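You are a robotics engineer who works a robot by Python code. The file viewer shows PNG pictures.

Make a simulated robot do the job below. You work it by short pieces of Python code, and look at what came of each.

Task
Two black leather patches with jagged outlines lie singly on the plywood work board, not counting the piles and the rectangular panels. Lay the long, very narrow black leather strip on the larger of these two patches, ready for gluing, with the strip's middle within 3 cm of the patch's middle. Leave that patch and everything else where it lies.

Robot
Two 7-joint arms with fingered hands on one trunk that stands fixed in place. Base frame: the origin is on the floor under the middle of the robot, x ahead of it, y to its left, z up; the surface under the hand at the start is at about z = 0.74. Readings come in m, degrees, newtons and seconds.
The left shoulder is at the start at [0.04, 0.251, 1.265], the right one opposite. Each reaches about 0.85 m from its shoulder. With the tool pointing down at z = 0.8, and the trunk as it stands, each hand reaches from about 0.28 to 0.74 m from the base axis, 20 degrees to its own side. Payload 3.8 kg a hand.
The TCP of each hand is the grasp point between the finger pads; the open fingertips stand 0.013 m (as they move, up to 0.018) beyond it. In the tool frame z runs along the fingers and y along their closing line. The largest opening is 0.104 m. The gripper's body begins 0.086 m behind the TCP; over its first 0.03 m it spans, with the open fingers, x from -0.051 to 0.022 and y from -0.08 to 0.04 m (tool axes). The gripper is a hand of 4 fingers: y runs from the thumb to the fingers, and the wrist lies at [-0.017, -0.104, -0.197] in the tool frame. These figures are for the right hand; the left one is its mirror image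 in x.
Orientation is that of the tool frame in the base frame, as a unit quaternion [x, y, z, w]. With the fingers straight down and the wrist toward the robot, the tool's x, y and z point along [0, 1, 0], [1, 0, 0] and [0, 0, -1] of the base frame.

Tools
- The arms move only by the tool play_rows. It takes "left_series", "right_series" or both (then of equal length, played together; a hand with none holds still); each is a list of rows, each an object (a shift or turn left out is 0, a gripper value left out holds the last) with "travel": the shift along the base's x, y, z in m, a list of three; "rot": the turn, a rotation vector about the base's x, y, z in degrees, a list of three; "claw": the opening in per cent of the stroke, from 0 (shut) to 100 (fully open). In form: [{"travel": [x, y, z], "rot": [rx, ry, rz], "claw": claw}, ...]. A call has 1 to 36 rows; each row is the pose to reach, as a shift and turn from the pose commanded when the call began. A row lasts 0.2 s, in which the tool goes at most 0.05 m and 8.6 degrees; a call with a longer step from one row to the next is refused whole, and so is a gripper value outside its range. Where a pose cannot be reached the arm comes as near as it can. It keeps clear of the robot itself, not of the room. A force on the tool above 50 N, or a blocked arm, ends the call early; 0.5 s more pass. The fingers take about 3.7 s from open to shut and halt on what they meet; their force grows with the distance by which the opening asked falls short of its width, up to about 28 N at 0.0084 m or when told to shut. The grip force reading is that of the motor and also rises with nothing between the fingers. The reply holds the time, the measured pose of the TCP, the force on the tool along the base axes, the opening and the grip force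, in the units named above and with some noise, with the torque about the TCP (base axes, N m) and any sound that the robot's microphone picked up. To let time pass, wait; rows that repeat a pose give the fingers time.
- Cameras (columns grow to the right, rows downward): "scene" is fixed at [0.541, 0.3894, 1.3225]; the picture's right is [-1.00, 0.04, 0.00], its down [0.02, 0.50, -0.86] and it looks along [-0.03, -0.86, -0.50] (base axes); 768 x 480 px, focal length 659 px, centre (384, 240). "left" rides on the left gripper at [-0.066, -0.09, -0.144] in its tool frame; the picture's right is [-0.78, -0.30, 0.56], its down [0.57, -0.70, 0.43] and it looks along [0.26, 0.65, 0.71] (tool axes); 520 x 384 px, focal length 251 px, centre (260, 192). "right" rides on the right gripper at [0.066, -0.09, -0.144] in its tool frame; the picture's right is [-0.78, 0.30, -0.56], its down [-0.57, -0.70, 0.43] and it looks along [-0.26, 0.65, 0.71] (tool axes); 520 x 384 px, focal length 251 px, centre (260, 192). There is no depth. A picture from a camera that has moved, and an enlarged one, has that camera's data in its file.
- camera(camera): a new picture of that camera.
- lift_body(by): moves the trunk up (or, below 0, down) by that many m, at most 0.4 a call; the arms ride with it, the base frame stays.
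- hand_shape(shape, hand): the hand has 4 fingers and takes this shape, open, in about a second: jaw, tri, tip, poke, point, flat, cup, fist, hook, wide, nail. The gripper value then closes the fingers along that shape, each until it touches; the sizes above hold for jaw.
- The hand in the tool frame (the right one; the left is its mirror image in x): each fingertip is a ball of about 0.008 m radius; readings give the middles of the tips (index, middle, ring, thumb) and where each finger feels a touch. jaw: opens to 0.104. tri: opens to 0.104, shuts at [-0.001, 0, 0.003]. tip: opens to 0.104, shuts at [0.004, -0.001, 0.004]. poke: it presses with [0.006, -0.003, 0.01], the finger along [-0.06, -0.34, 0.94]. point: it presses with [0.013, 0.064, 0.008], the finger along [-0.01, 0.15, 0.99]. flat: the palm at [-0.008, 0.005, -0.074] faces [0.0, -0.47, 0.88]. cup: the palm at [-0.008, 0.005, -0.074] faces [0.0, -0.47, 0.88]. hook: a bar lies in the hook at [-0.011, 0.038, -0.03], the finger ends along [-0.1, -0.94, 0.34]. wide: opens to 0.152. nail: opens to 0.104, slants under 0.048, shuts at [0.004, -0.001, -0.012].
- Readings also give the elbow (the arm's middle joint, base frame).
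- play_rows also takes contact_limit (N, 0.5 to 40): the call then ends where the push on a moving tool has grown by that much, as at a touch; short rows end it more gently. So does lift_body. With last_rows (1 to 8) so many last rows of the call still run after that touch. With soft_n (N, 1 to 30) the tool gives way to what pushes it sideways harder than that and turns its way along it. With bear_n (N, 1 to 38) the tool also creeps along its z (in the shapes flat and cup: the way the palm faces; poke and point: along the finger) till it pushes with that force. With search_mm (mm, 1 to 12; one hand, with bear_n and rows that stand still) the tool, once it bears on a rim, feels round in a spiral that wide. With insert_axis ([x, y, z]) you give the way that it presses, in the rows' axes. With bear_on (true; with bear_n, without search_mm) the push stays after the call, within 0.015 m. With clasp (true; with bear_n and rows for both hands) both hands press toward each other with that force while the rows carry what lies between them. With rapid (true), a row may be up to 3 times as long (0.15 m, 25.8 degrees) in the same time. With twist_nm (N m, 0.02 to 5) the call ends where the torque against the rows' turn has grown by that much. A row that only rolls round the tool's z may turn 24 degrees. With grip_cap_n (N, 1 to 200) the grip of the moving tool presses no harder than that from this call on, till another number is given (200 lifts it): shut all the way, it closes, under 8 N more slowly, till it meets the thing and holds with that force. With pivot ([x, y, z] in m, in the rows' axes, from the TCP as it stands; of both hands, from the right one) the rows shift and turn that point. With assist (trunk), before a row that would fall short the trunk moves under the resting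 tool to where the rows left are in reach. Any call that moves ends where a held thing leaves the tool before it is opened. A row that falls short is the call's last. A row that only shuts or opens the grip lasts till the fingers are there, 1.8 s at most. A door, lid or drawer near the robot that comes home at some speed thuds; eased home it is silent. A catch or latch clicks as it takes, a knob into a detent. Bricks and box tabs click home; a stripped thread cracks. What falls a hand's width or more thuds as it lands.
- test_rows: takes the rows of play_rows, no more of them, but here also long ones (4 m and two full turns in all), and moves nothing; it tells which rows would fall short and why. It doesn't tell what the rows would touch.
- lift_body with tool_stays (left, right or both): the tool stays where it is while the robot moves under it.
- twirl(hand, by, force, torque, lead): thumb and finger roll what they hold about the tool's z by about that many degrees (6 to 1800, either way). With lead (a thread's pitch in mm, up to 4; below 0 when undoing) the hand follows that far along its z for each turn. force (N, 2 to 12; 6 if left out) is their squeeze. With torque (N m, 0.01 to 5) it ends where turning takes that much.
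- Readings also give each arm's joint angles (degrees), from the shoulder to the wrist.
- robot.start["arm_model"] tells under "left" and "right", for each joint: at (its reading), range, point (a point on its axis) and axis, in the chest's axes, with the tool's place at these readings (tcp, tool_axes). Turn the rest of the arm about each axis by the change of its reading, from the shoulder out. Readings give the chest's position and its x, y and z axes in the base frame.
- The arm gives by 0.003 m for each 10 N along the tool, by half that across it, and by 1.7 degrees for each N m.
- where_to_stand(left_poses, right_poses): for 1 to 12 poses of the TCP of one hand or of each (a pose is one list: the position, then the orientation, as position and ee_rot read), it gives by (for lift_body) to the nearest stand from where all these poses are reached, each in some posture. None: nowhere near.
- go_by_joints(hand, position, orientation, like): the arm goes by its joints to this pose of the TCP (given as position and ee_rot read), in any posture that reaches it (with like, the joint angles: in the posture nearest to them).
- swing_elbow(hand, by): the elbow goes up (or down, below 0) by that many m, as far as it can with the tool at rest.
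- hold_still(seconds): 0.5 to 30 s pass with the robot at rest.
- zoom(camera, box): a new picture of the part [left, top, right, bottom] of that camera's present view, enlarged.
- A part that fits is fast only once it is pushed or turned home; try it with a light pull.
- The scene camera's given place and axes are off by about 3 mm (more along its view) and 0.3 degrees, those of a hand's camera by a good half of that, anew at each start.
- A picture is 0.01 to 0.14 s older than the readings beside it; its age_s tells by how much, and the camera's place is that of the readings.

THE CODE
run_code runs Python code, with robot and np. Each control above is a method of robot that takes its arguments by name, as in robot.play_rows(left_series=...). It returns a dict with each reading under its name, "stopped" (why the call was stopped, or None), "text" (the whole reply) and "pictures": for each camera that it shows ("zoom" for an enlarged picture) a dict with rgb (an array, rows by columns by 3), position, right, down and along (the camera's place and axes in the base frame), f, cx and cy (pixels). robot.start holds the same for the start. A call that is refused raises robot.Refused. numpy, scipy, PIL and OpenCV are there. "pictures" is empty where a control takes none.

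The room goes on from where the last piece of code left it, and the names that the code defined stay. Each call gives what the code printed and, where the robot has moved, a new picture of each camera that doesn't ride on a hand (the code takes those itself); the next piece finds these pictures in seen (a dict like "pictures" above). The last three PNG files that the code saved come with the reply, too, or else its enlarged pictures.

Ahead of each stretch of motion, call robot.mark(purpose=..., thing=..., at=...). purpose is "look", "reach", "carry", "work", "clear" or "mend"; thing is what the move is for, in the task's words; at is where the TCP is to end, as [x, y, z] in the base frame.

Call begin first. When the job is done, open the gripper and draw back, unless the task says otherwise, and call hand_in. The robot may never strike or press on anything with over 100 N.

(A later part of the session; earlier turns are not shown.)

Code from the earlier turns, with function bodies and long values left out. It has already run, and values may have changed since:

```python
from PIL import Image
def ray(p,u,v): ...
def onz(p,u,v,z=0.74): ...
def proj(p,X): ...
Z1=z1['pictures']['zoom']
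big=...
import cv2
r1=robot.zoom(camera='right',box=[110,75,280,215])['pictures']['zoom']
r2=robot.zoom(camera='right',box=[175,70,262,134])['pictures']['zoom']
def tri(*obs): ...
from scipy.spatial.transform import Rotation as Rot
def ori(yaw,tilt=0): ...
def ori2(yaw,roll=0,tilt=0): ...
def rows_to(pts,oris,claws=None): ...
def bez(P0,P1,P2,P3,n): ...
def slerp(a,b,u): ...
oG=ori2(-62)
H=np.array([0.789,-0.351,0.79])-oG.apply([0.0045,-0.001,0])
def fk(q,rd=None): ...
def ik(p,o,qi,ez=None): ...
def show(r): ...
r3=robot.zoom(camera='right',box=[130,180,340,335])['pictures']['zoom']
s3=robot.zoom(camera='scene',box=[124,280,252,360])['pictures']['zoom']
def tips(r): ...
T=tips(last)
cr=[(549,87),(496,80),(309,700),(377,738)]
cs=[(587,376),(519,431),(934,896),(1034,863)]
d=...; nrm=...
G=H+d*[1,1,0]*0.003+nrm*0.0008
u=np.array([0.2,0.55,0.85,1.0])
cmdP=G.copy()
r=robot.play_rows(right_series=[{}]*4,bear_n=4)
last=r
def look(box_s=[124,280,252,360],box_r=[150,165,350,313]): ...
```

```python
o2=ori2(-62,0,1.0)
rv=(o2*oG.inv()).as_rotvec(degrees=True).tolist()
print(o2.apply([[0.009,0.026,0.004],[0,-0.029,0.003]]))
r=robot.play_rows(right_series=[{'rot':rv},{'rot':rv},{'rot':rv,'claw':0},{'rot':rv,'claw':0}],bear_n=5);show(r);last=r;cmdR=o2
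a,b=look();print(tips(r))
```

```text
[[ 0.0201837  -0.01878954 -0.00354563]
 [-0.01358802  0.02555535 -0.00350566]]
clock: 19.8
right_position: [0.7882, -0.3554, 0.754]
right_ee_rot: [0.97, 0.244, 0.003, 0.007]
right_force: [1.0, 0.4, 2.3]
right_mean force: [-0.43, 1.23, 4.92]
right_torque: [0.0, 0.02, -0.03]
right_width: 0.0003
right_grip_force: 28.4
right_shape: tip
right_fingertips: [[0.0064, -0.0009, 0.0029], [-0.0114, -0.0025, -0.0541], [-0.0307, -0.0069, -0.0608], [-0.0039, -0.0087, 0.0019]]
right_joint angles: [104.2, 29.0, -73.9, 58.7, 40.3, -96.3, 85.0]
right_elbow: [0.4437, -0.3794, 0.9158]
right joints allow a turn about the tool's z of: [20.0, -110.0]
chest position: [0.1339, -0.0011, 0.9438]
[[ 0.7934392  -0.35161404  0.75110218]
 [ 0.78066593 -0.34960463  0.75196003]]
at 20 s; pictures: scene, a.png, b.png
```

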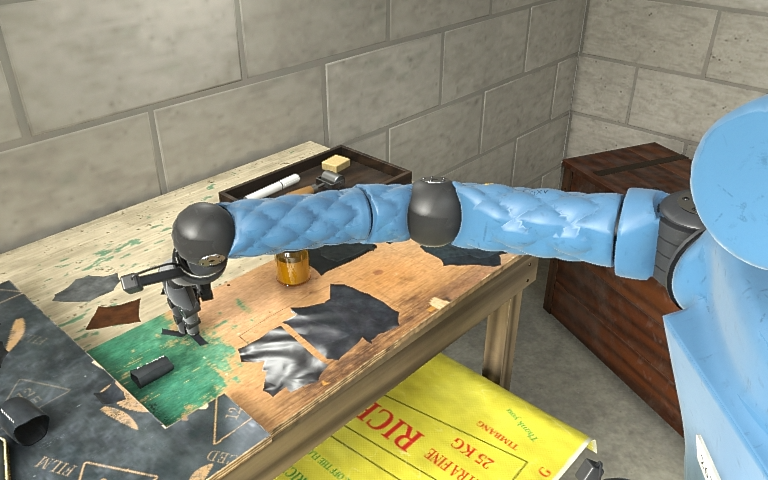

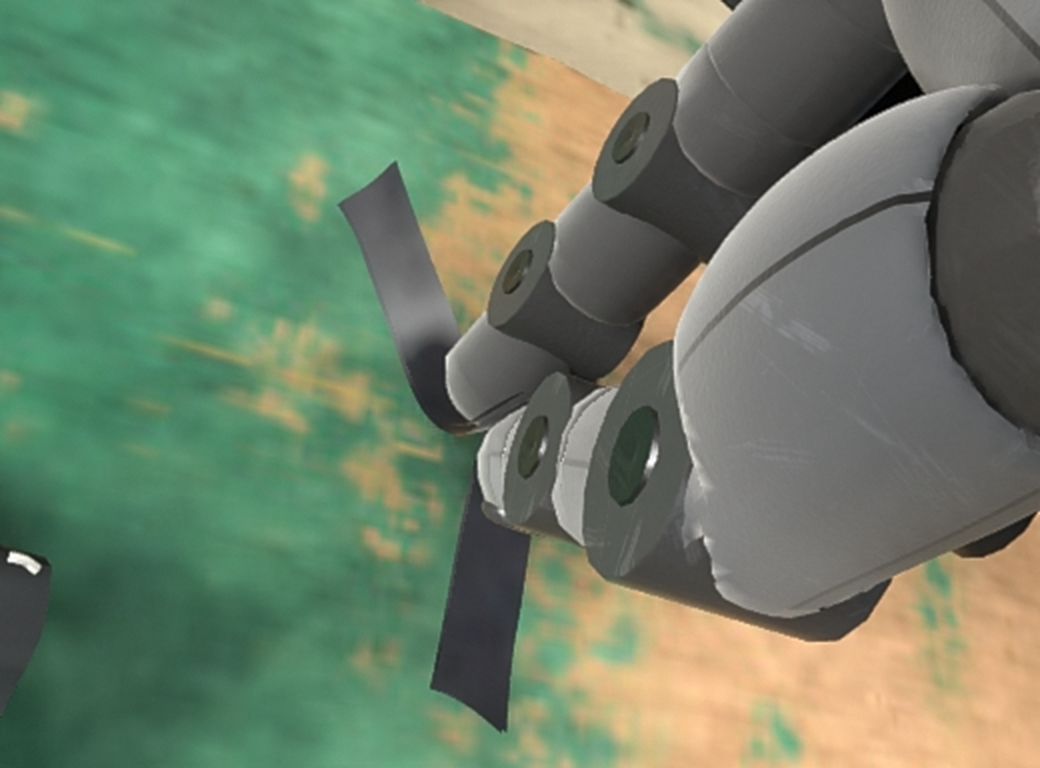

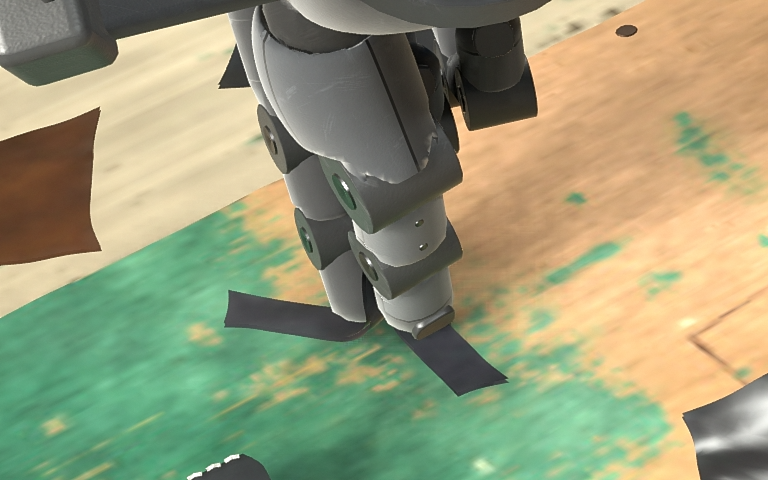

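```python
Wb=np.array([onz(Z1,*uv,0.7435) for uv in big])[:,:2].astype(np.float32)
m=cv2.moments(Wb*1000);c1=np.array([m['m10'],m['m01']])/m['m00']/1000
bigR=[(113,157),(190,171),(274,180),(279,208),(305,210),(290,265),(297,285),(342,314),(331,339),(270,358),(162,365),(110,326),(121,281),(92,239),(132,246),(96,168)]
Wr=np.array([onz(r1,*uv,0.743) for uv in bigR])[:,:2].astype(np.float32)
m=cv2.moments(Wr*1000);c2=np.array([m['m10'],m['m01']])/m['m00']/1000
PC=(c1+c2)/2;print(c1,c2,(Wr.min(0)+Wr.max(0))/2)
for ang in range(-60,70,10):
    dd=np.array([np.cos(np.radians(ang)),np.sin(np.radians(ang))])
    print(ang,round(min(cv2.pointPolygonTest(Wr*1000,tuple(map(float,(PC+dd*s)*1000)),True) for s in np.linspace(-.057,.057,11))),end='; ')
print()
robot.mark(purpose='carry',thing='long, very narrow black leather strip',at=[PC[0],PC[1],0.757])
r=robot.play_rows(right_series=[{'travel':[0,0,z]} for z in (0.005,0.013,0.025,0.04,0.05)]);show(r);last=r
a,b=look([124,265,252,345])
```

```text
[ 0.57152935 -0.37679914] [ 0.57163067 -0.37465008] [ 0.5747409  -0.37418562]
-60 -6; -50 -7; -40 -2; -30 4; -20 12; -10 12; 0 14; 10 18; 20 14; 30 11; 40 10; 50 11; 60 13; 
clock: 21.3
right_position: [0.7876, -0.3566, 0.8025]
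right_ee_rot: [0.97, 0.242, 0.002, 0.008]
right_force: [0.1, 0.1, -0.5]
right_torque: [-0.03, -0.01, 0.01]
right_width: 0.0003
right_grip_force: 13.5
right_shape: tip
right_fingertips: [[0.0051, -0.0167, -0.0056], [-0.0109, -0.001, -0.0568], [-0.0305, -0.0037, -0.0648], [-0.0052, 0.0087, -0.0045]]
right_joint angles: [108.5, 28.3, -72.2, 57.6, 40.6, -100.1, 81.5]
right_elbow: [0.4468, -0.3783, 0.9394]
right joints allow a turn about the tool's z of: [20.0, -110.0]
chest position: [0.136, -0.0008, 0.9447]
at 21 s; pictures: scene, a.png, b.png
```

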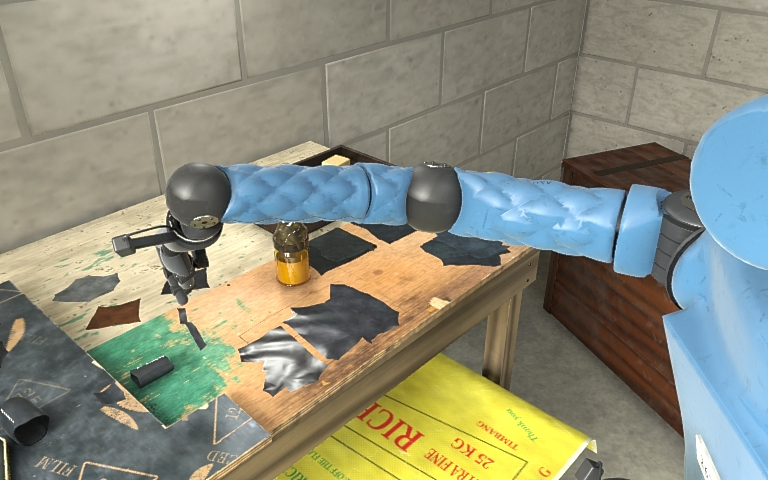

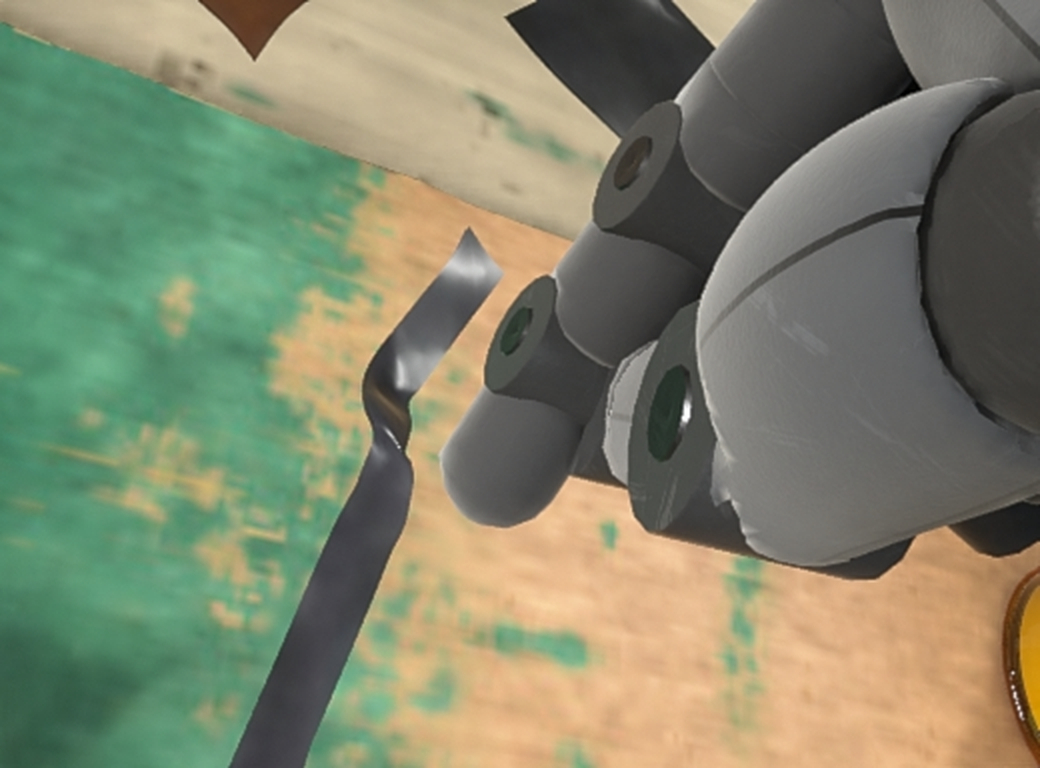

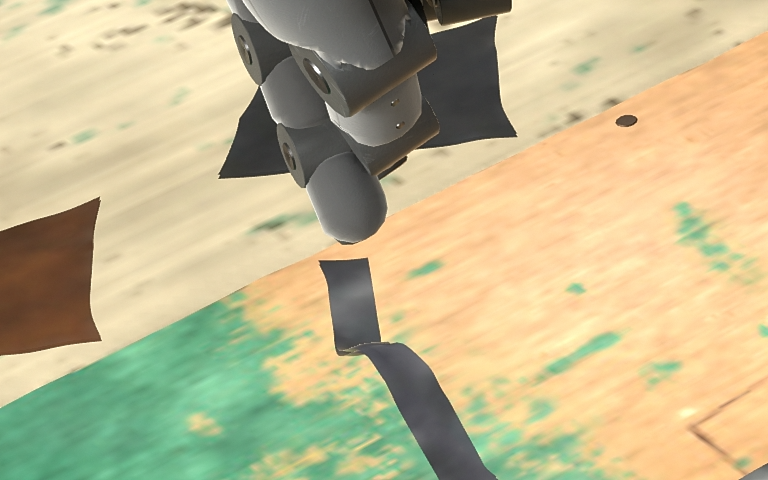

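```python
r4=robot.zoom(camera='right',box=[130,190,340,345])['pictures']['zoom']
s4=robot.zoom(camera='scene',box=[124,285,252,365])['pictures']['zoom']
for n,q in (('a',r4),('b',s4)):
    Image.fromarray(cv2.resize(q['rgb'],None,fx=2,fy=2,interpolation=cv2.INTER_CUBIC)).save(n+'.png')
```

```text
at 21 s; pictures: a.png, b.png
```

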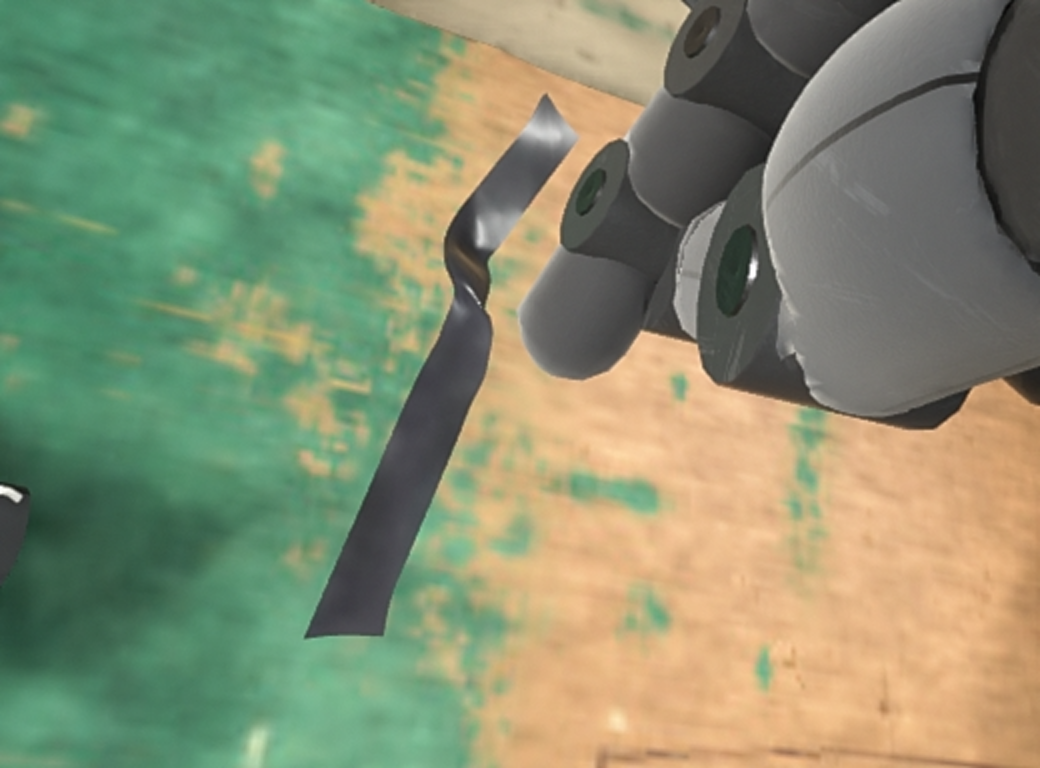

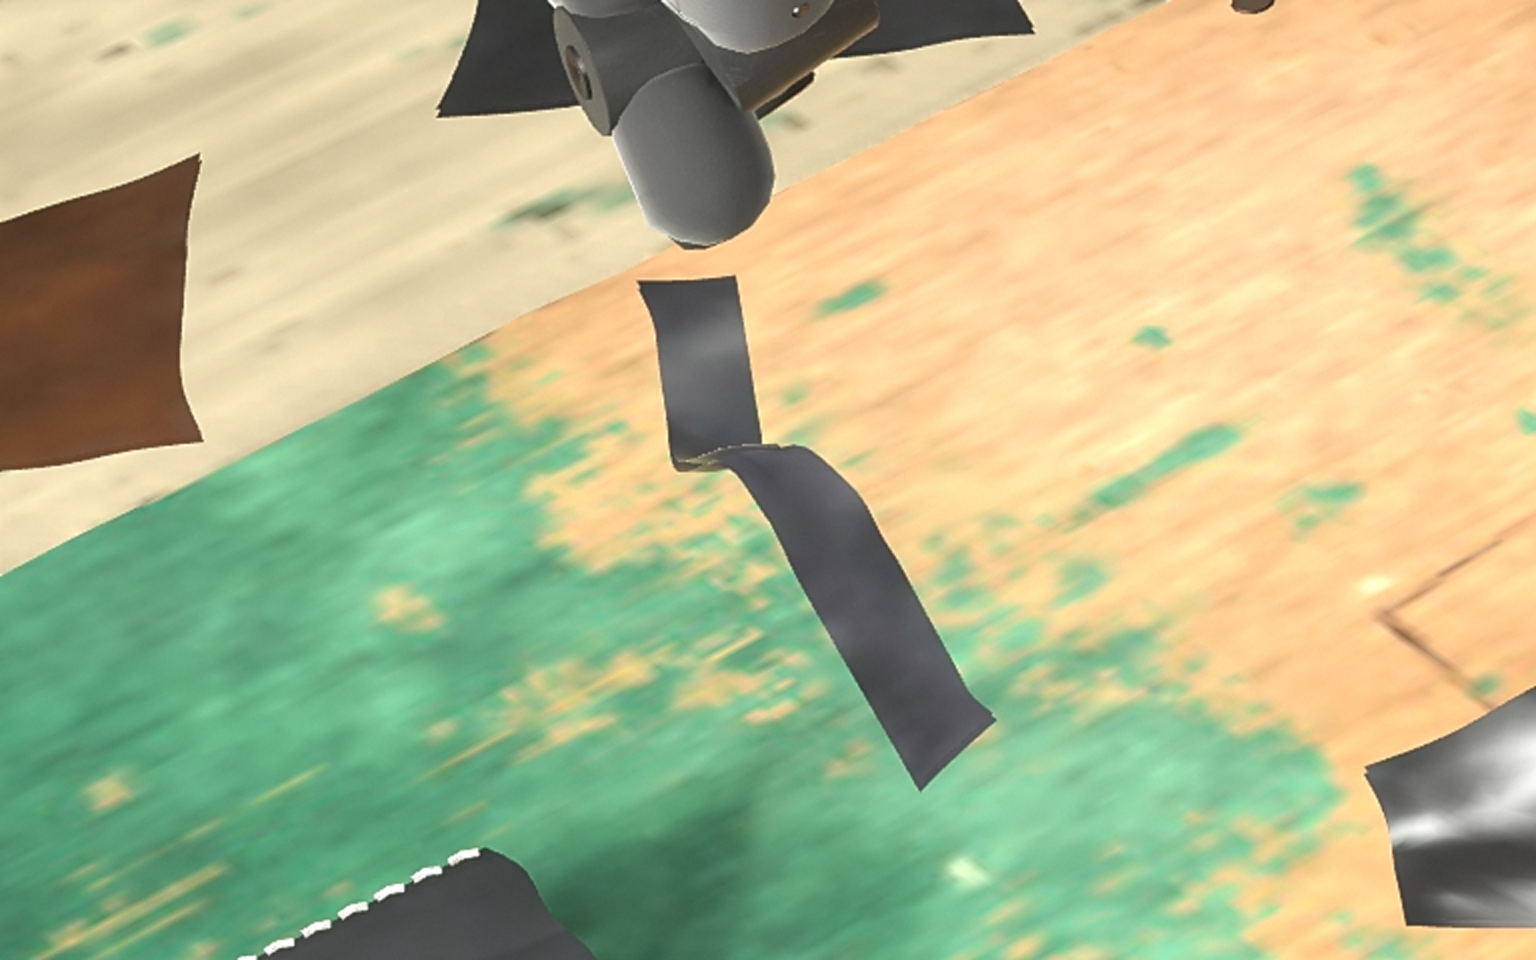

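```python
dr=np.array((-9,-17));ds=np.array((16,-17))
for a,b in [((578,137),(736,276)),((546,93),(638,282)),((304,638),(920,791)),((384,635),(996,718)),((445,250),(675,468)),((455,295),(728,462)),((490,320),(805,448))]:
    X,e=tri((r4,(np.array(a)-dr)/2),(s4,(np.array(b)-ds)/2));print(X.round(4),e)
robot.mark(purpose='mend',thing='long, very narrow black leather strip',at=[0.783,-0.36,0.754])
r=robot.hand_shape(shape='tri',hand='right');show(r);last=r
r4=robot.zoom(camera='right',box=[130,190,340,345])['pictures']['zoom']
s4=robot.zoom(camera='scene',box=[124,285,252,365])['pictures']['zoom']
for n,q in (('a',r4),('b',s4)):
    Image.fromarray(cv2.resize(q['rgb'],None,fx=2,fy=2,interpolation=cv2.INTER_CUBIC)).save(n+'.png')
```

```text
[ 0.8052 -0.4057  0.7457] [0.0005, 0.0005]
[ 0.8164 -0.4042  0.7465] [0.0008, 0.0008]
[ 0.7646 -0.3125  0.7413] [0.0004, 0.0004]
[ 0.7575 -0.3217  0.7441] [0.0004, 0.0004]
[ 0.8017 -0.363   0.7495] [0.001, 0.001]
[ 0.7941 -0.3575  0.754 ] [0.0005, 0.0005]
[ 0.7867 -0.3621  0.7521] [0.0002, 0.0002]
clock: 22.2
right_position: [0.7876, -0.3566, 0.8021]
right_ee_rot: [0.97, 0.242, 0.002, 0.008]
right_force: [1.0, 0.0, 0.5]
right_torque: [-0.02, 0.04, 0.03]
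right_width: 0.0994
right_grip_force: 0.0
right_shape: tri
right_fingertips: [[0.0126, 0.0565, 0.0042], [-0.0116, 0.0531, 0.0049], [-0.0306, -0.0074, -0.0557], [-0.0022, -0.0576, 0.0024]]
right_joint angles: [108.5, 28.3, -72.2, 57.6, 40.6, -100.1, 81.5]
right_elbow: [0.4468, -0.3783, 0.9394]
chest position: [0.136, -0.0008, 0.9447]
at 22 s; pictures: scene, a.png, b.png
```

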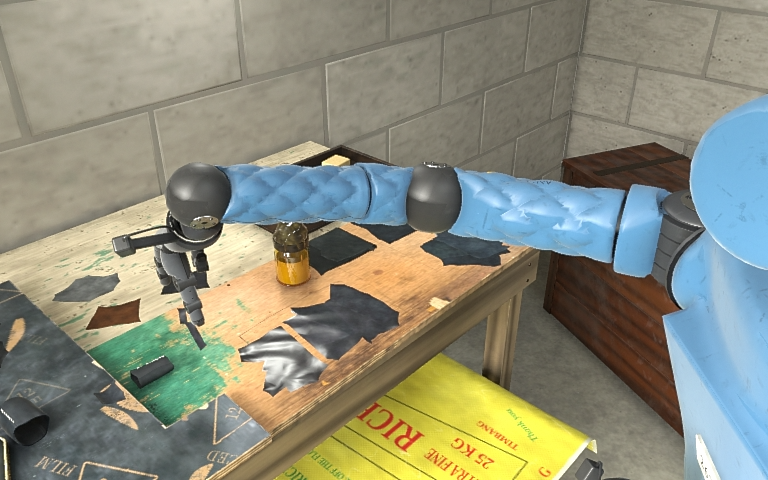

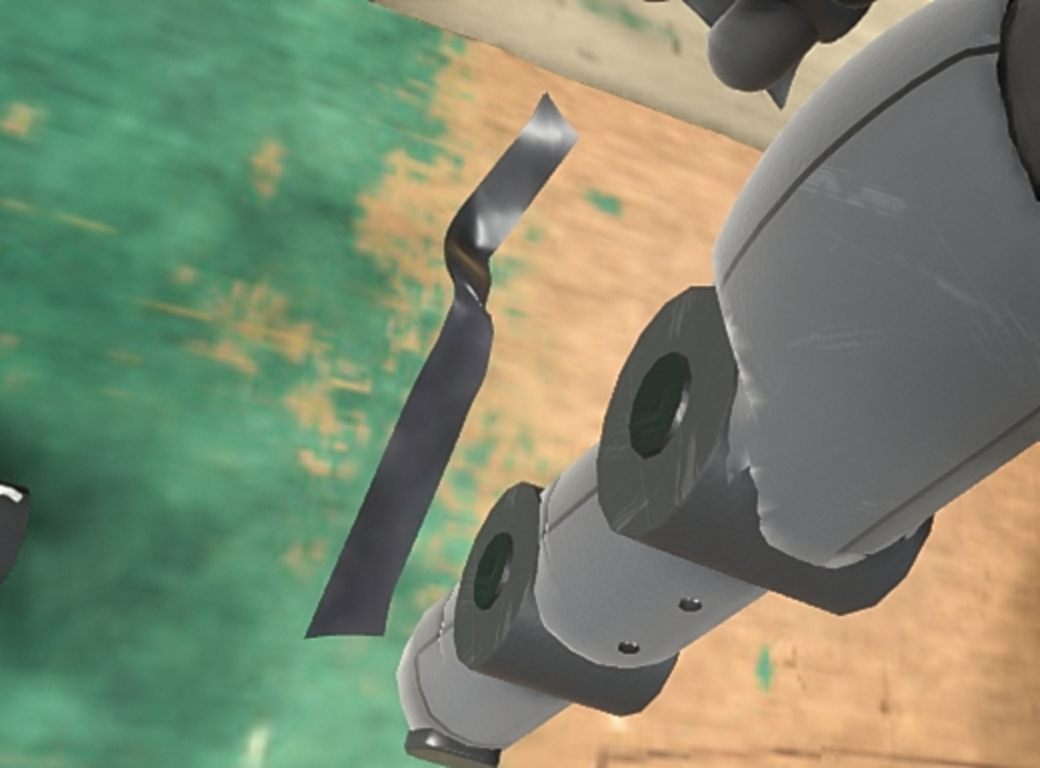

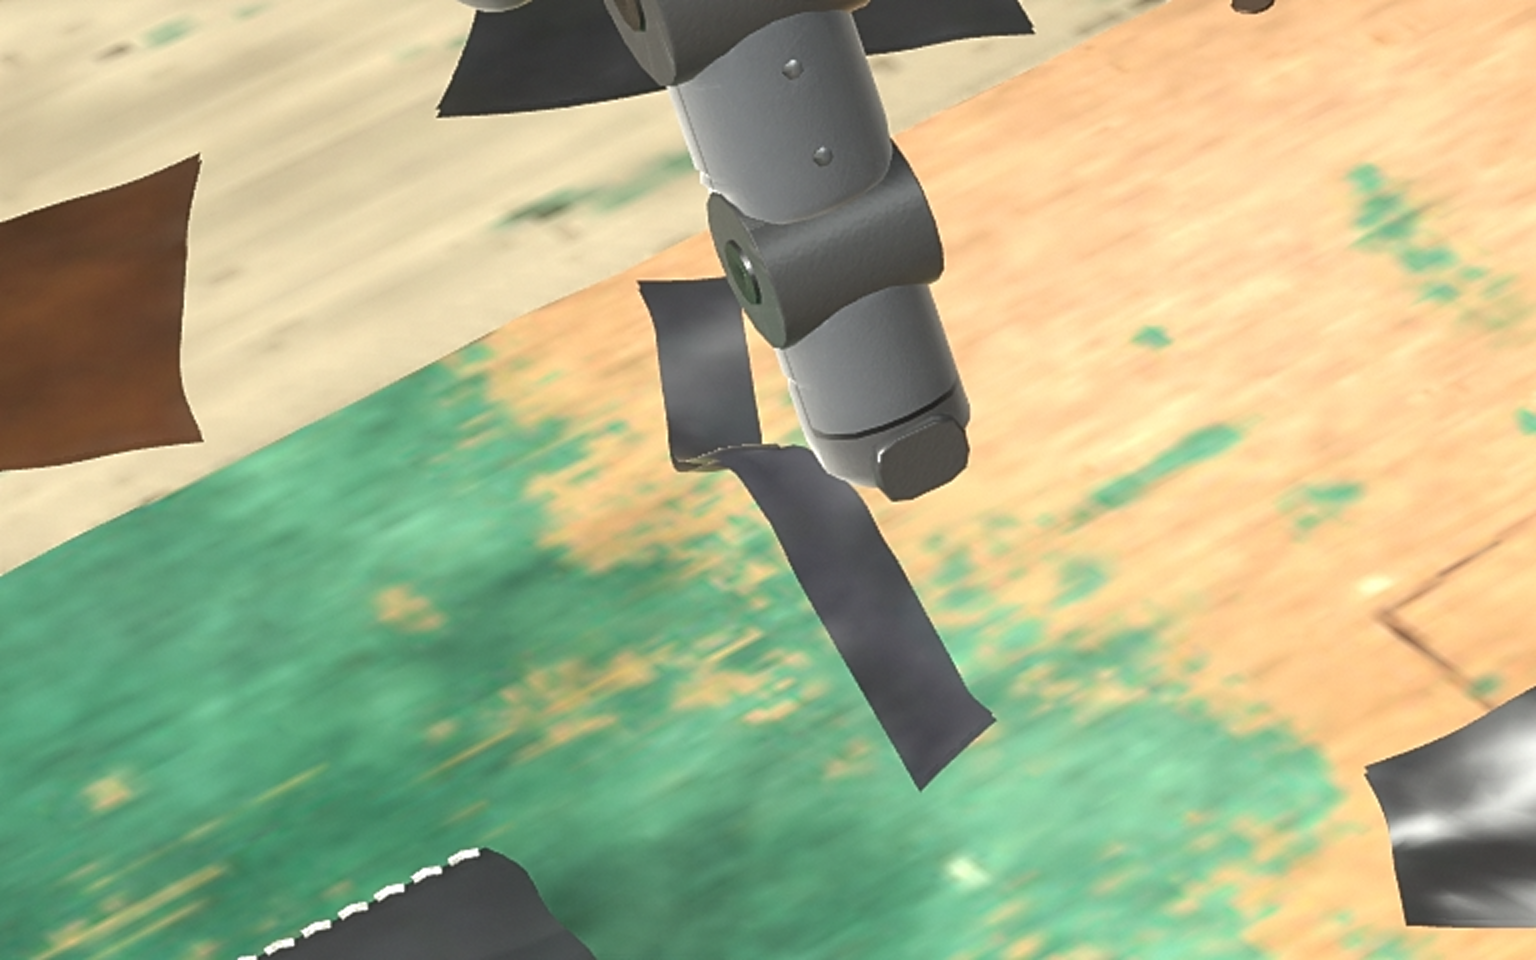

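```python
cmdP=np.array(last['right_position']);cmdR=o2
o3=ori2(-65,-2.5,1.0)
M=np.array([0.7891,-0.360,0.0]);G=M-o3.apply([0.0035,-0.002,0.0035]);G[2]=0.760
n=11;u=np.arange(1,n+1)/n;u=3*u**2-2*u**3
rows=rows_to([cmdP+(G-cmdP)*x for x in u],slerp(cmdR,o3,u),np.linspace(100,34,n+1)[1:])
t=robot.test_rows(right_series=rows+rows_to([G-[0,0,.01]],[o3]))['text'];print(t)
if 'fall short' not in t:
    r=robot.play_rows(right_series=rows);show(r);last=r;cmdP=G.copy();cmdR=o3
    T=tips(r);print(T)
    r5=robot.zoom(camera='right',box=[145,170,355,325])['pictures']['zoom']
    s5=robot.zoom(camera='scene',box=[124,285,252,365])['pictures']['zoom']
    for nme,q,dd in (('a',r5,dr),('b',s5,ds)):
        im=cv2.resize(q['rgb'],None,fx=2,fy=2,interpolation=cv2.INTER_CUBIC).copy()
        for t in T:
            uu=proj(q,[t[0],t[1],0.743])*2+dd;cv2.circle(im,(int(uu[0]),int(uu[1])),3,(255,0,0),-1)
        Image.fromarray(im).save(nme+'.png')
    im=cv2.resize(r4['rgb'],None,fx=2,fy=2,interpolation=cv2.INTER_CUBIC).copy()
    for t in T:
        for z,c in ((0.741,(255,0,0)),(0.746,(0,255,255))):
            uu=proj(r4,[t[0],t[1],z])*2+dr;cv2.circle(im,(int(uu[0]),int(uu[1])),3,c,-1)
    Image.fromarray(im).save('c.png')
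```

```text
every row is in reach
right fingertips at the last pose, as now bent (base frame): [[0.822, -0.409, 0.746], [0.799, -0.416, 0.746], [0.759, -0.368, 0.807], [0.761, -0.311, 0.747]]
clock: 24.9
right_position: [0.7874, -0.3627, 0.7594]
right_ee_rot: [0.976, 0.216, -0.019, 0.011]
right_force: [0.0, 0.7, 0.3]
right_torque: [-0.01, 0.02, 0.02]
right_width: 0.0362
right_grip_force: 0.1
right_shape: tri
right_fingertips: [[0.0092, 0.0252, 0.0039], [-0.0117, 0.0246, 0.004], [-0.0302, -0.0069, -0.0541], [0.0004, -0.0266, 0.0025]]
right_joint angles: [105.1, 26.4, -72.8, 53.5, 38.7, -99.1, 83.5]
right_elbow: [0.4499, -0.3706, 0.9181]
right joints allow a turn about the tool's z of: [20.0, -110.0]
chest position: [0.1361, -0.0008, 0.9447]
[[ 0.8062472  -0.38178127  0.75545307]
 [ 0.77645177 -0.33849494  0.75653275]]
at 25 s; pictures: scene, a.png, b.png, c.png
```

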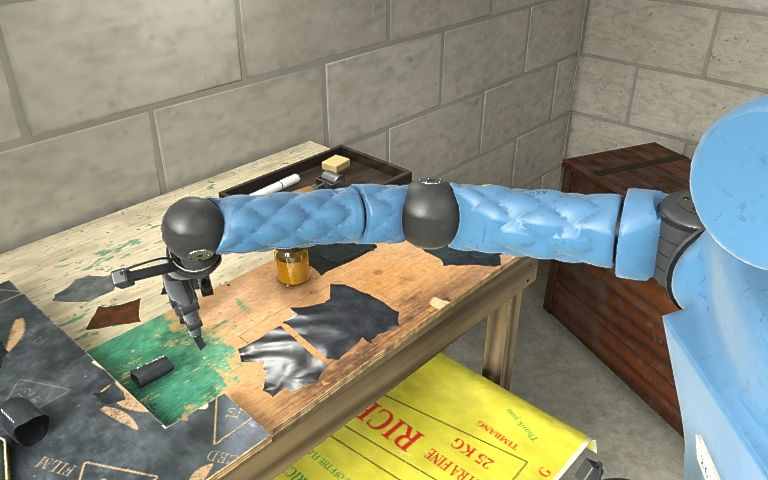

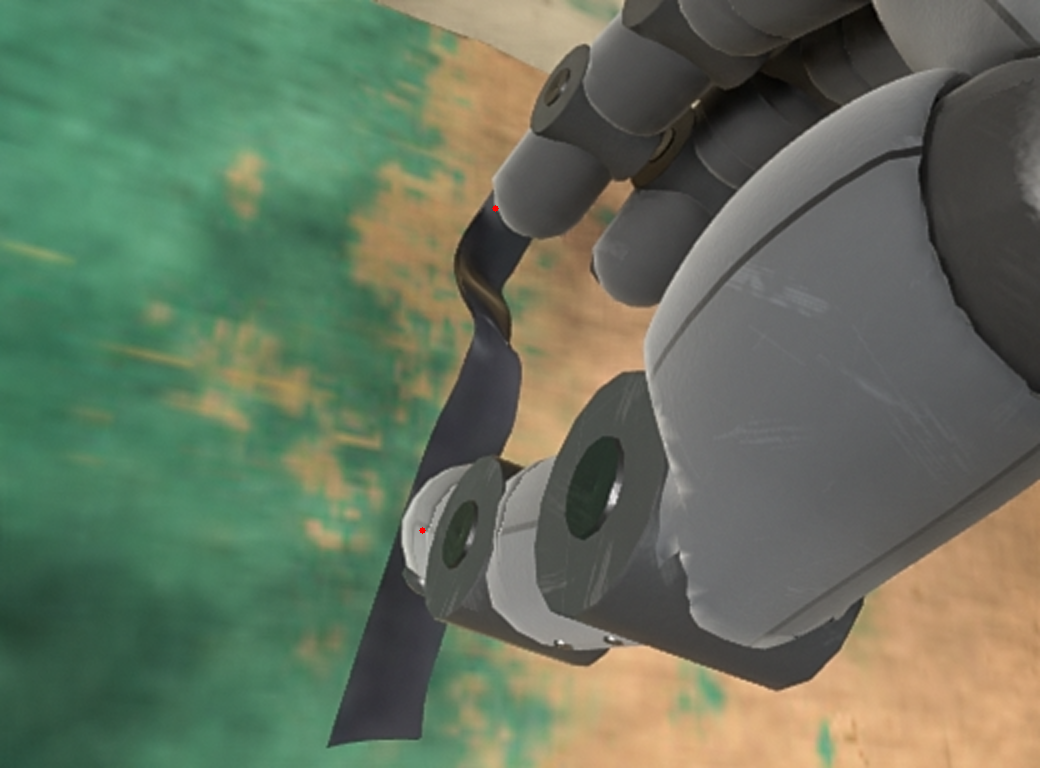

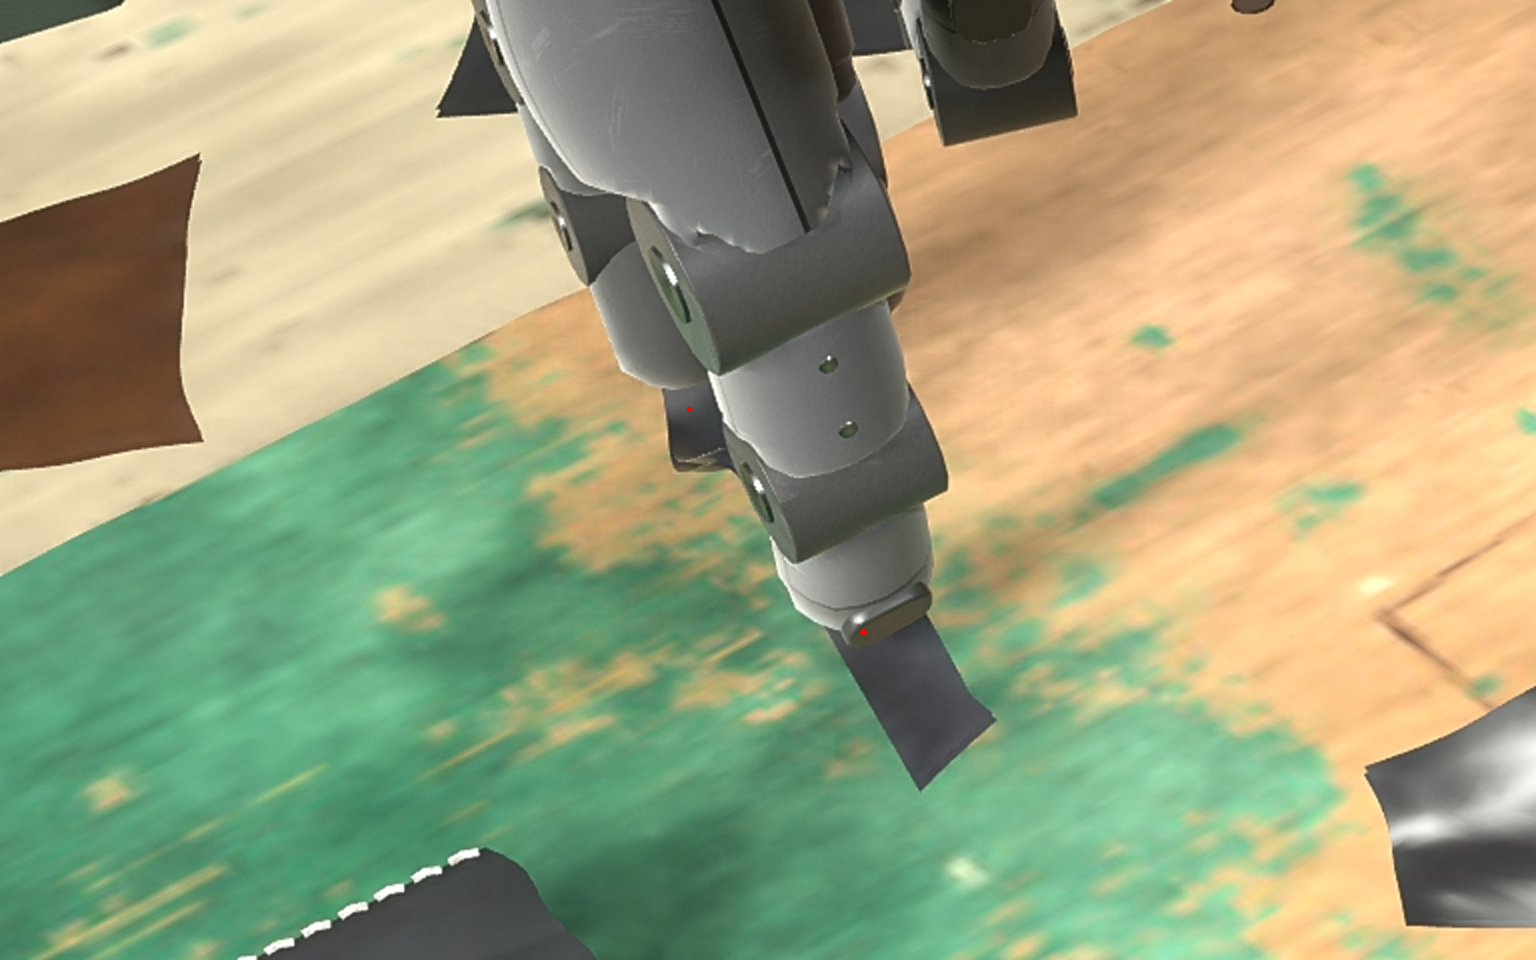

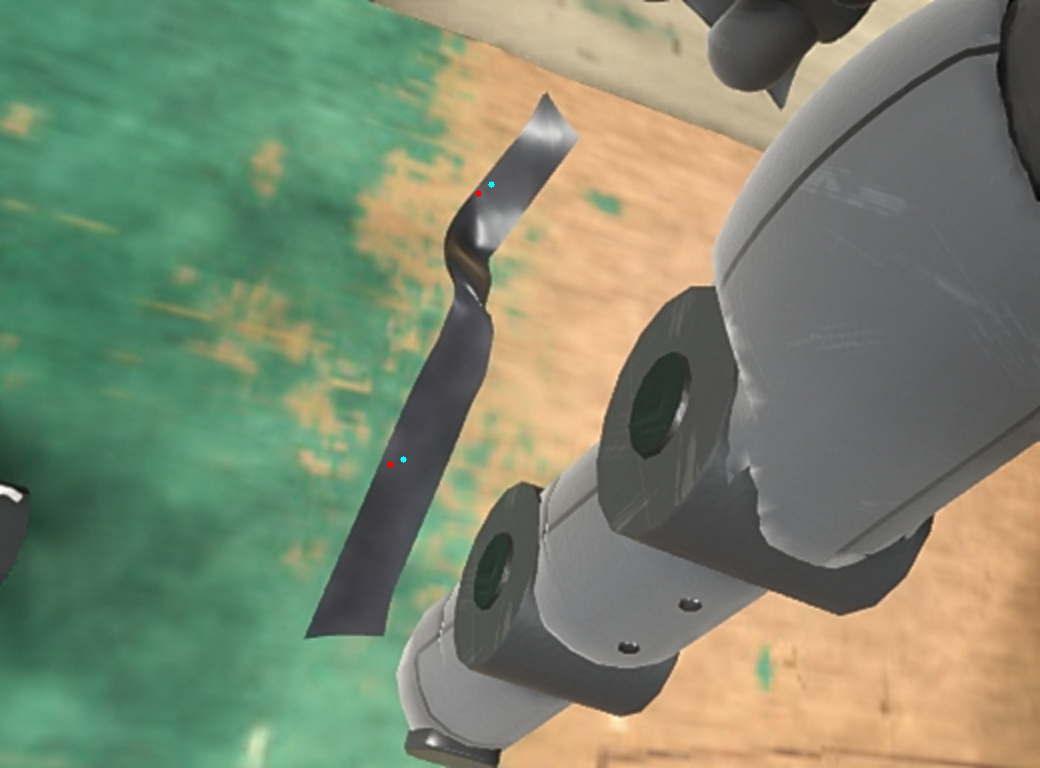

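```python
tv=[-0.0026,-0.0007,-0.003]
r=robot.play_rows(right_series=[{'travel':tv}]*5+[{'travel':tv,'claw':0}]*2,bear_n=4,grip_cap_n=6);show(r);last=r
a,b=look();print(tips(r))
```

```text
clock: 28.4
right_position: [0.7845, -0.3631, 0.755]
right_ee_rot: [0.976, 0.217, -0.019, 0.012]
right_force: [-0.8, 1.2, 4.5]
right_mean force: [-0.07, 0.93, 3.88]
right_torque: [0.05, -0.02, 0.01]
right_width: 0.0
right_grip_force: 5.5
right_shape: tri
right_fingertips: [[0.0076, 0.0051, 0.0044], [-0.0118, -0.0032, 0.0027], [-0.0298, -0.0079, -0.0597], [-0.001, -0.0089, 0.0039]]
right_touch: [-, -, -, [-0.0019, -0.0091, 0.0093]]
right_joint angles: [104.3, 26.9, -72.7, 54.5, 38.5, -99.0, 83.9]
right_elbow: [0.4487, -0.3706, 0.9159]
right joints allow a turn about the tool's z of: [20.0, -110.0]
chest position: [0.1356, -0.0006, 0.9448]
[[ 0.79340087 -0.3646424   0.75036044]
 [ 0.77969726 -0.35558715  0.75101117]]
at 28 s; pictures: scene, a.png, b.png
```

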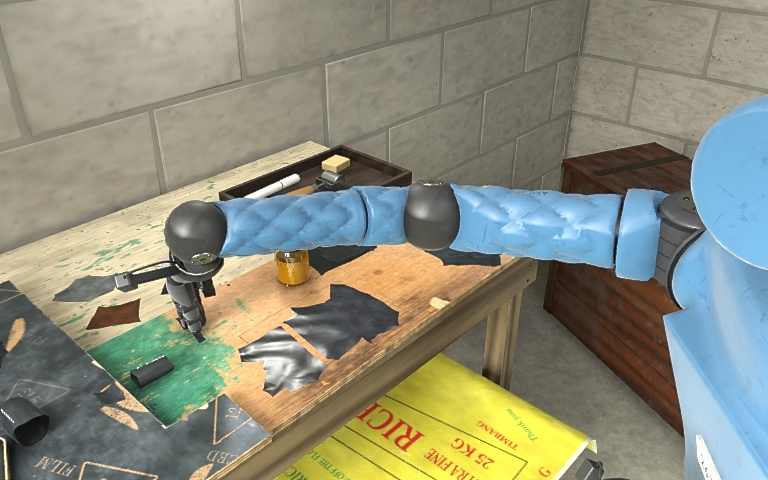

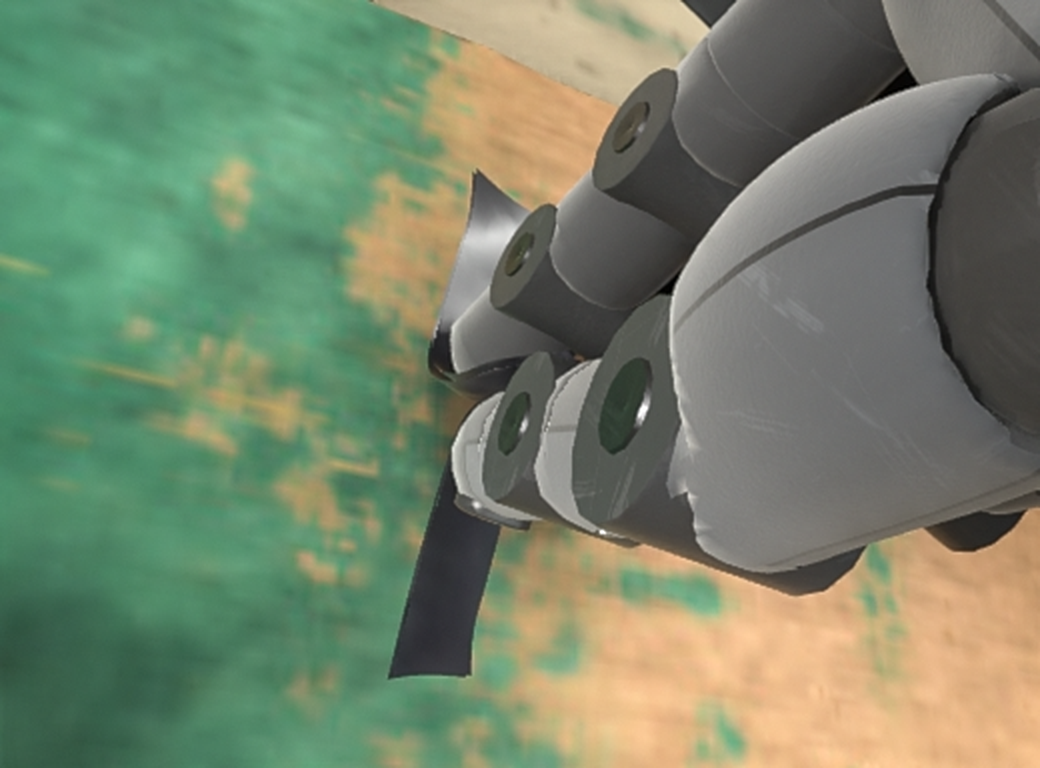

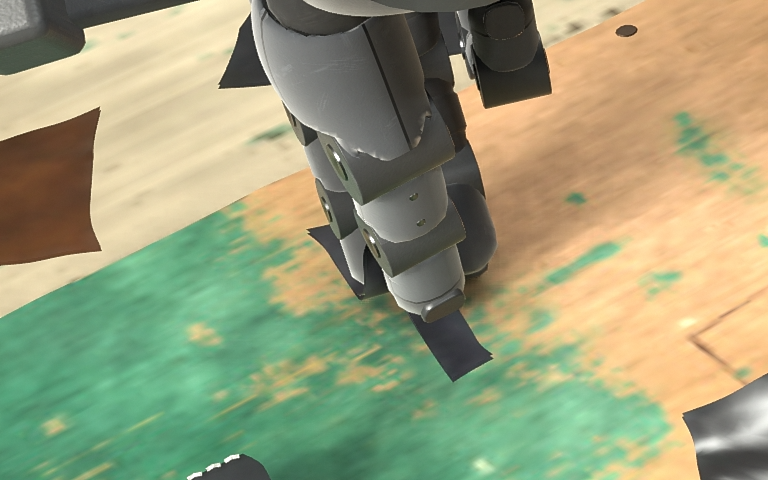

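```python
robot.mark(purpose='carry',thing='long, very narrow black leather strip',at=[PC[0],PC[1],0.757])
r=robot.play_rows(right_series=[{'travel':[0,0,z]} for z in (0.004,0.011,0.019,0.027,0.035)]);show(r);last=r
a,b=look([124,275,252,355])
```

```text
clock: 30.1
right_position: [0.7834, -0.3628, 0.7878]
right_ee_rot: [0.976, 0.216, -0.02, 0.014]
right_force: [-0.6, 0.8, 0.9]
right_torque: [-0.02, -0.03, -0.04]
right_width: 0.0
right_grip_force: 5.8
right_shape: tri
right_fingertips: [[0.0076, 0.0051, 0.0044], [-0.0118, -0.0032, 0.0027], [-0.0296, -0.0051, -0.0653], [-0.001, -0.0089, 0.0039]]
right_joint angles: [107.2, 26.5, -71.6, 54.2, 38.5, -101.8, 81.8]
right_elbow: [0.4484, -0.3694, 0.9282]
right joints allow a turn about the tool's z of: [20.0, -110.0]
chest position: [0.1361, -0.0008, 0.9447]
at 30 s; pictures: scene, a.png, b.png
```

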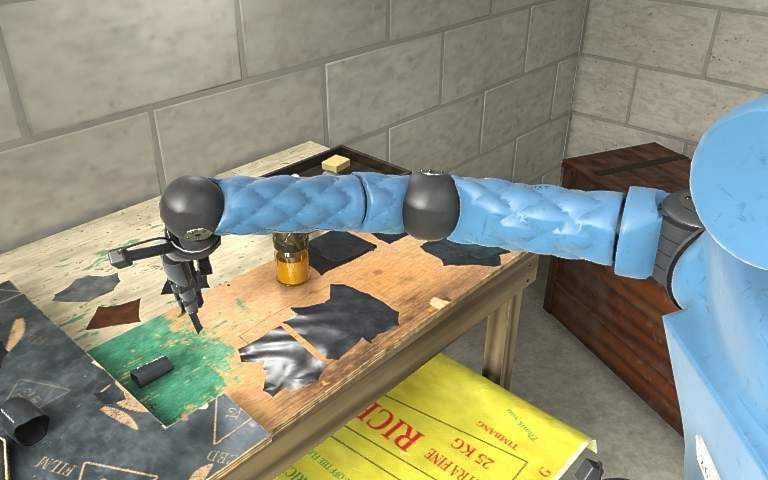

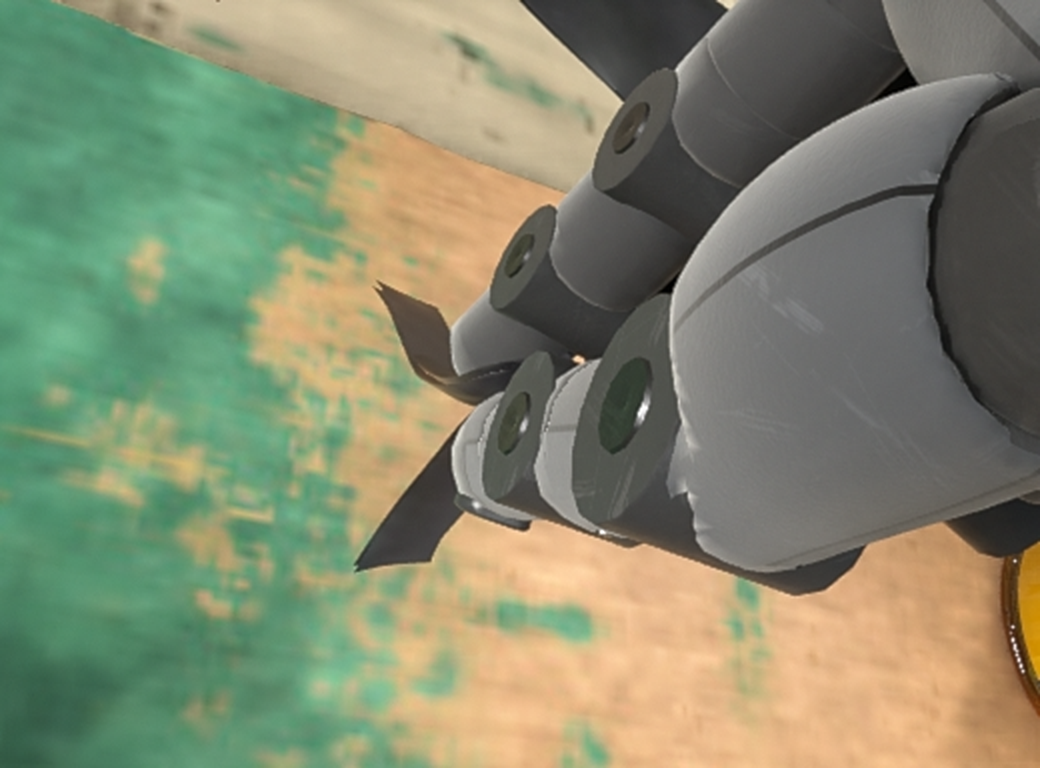

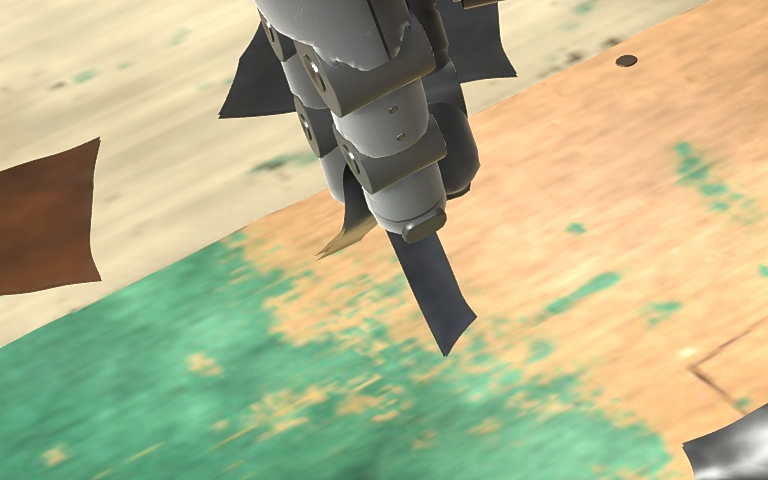

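```python
cmdP=np.array(last['right_position']);cmdR=o3
o4=ori2(-2,-2.5,1.0)
D=np.array([PC[0]+0.002,PC[1],0])-o4.apply([0.004,-0.003,0.004]);D[2]=0.761
pts,u=bez(cmdP,[0.72,-0.345,0.81],D+[0,0.0,0.07],D+[0,0,0.022],14)
pts=list(pts[:-1])+[D+[0,0,z] for z in (0.019,0.013,0.008,0.003,0)]
oris=slerp(cmdR,o4,np.minimum(1,u[:-1]*1.05))+[o4]*5
rows=rows_to(pts,oris)
t=robot.test_rows(right_series=rows+rows_to([D-[0,0,.008],D+[-0.03,0,0.12]],[o4,o4]))['text'];print(t)
if 'fall short' not in t:
    r=robot.play_rows(right_series=rows);show(r);last=r;cmdP=D.copy();cmdR=o4
    a,b=look([270,265,420,365],[120,140,380,335])
```

```text
every row is in reach
right fingertips at the last pose, as now bent (base frame): [[0.552, -0.374, 0.876], [0.544, -0.392, 0.878], [0.54, -0.408, 0.947], [0.538, -0.382, 0.877]]
clock: 34.0
right_position: [0.5779, -0.3813, 0.7609]
right_ee_rot: [0.721, 0.693, -0.01, 0.023]
right_force: [-0.9, -0.6, 0.3]
right_torque: [0.01, 0.01, -0.03]
right_width: 0.0
right_grip_force: 6.5
right_shape: tri
right_fingertips: [[0.0072, 0.0045, 0.005], [-0.0118, -0.0032, 0.0027], [-0.0296, -0.0051, -0.0653], [-0.001, -0.0089, 0.0039]]
right_joint angles: [88.7, 80.1, -62.6, 124.2, 61.0, -72.1, 47.4]
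right_elbow: [0.2312, -0.5645, 0.923]
right joints allow a turn about the tool's z of: [130.0, -200.0]
chest position: [0.1338, -0.0019, 0.9449]
at 34 s; pictures: scene, a.png, b.png
```

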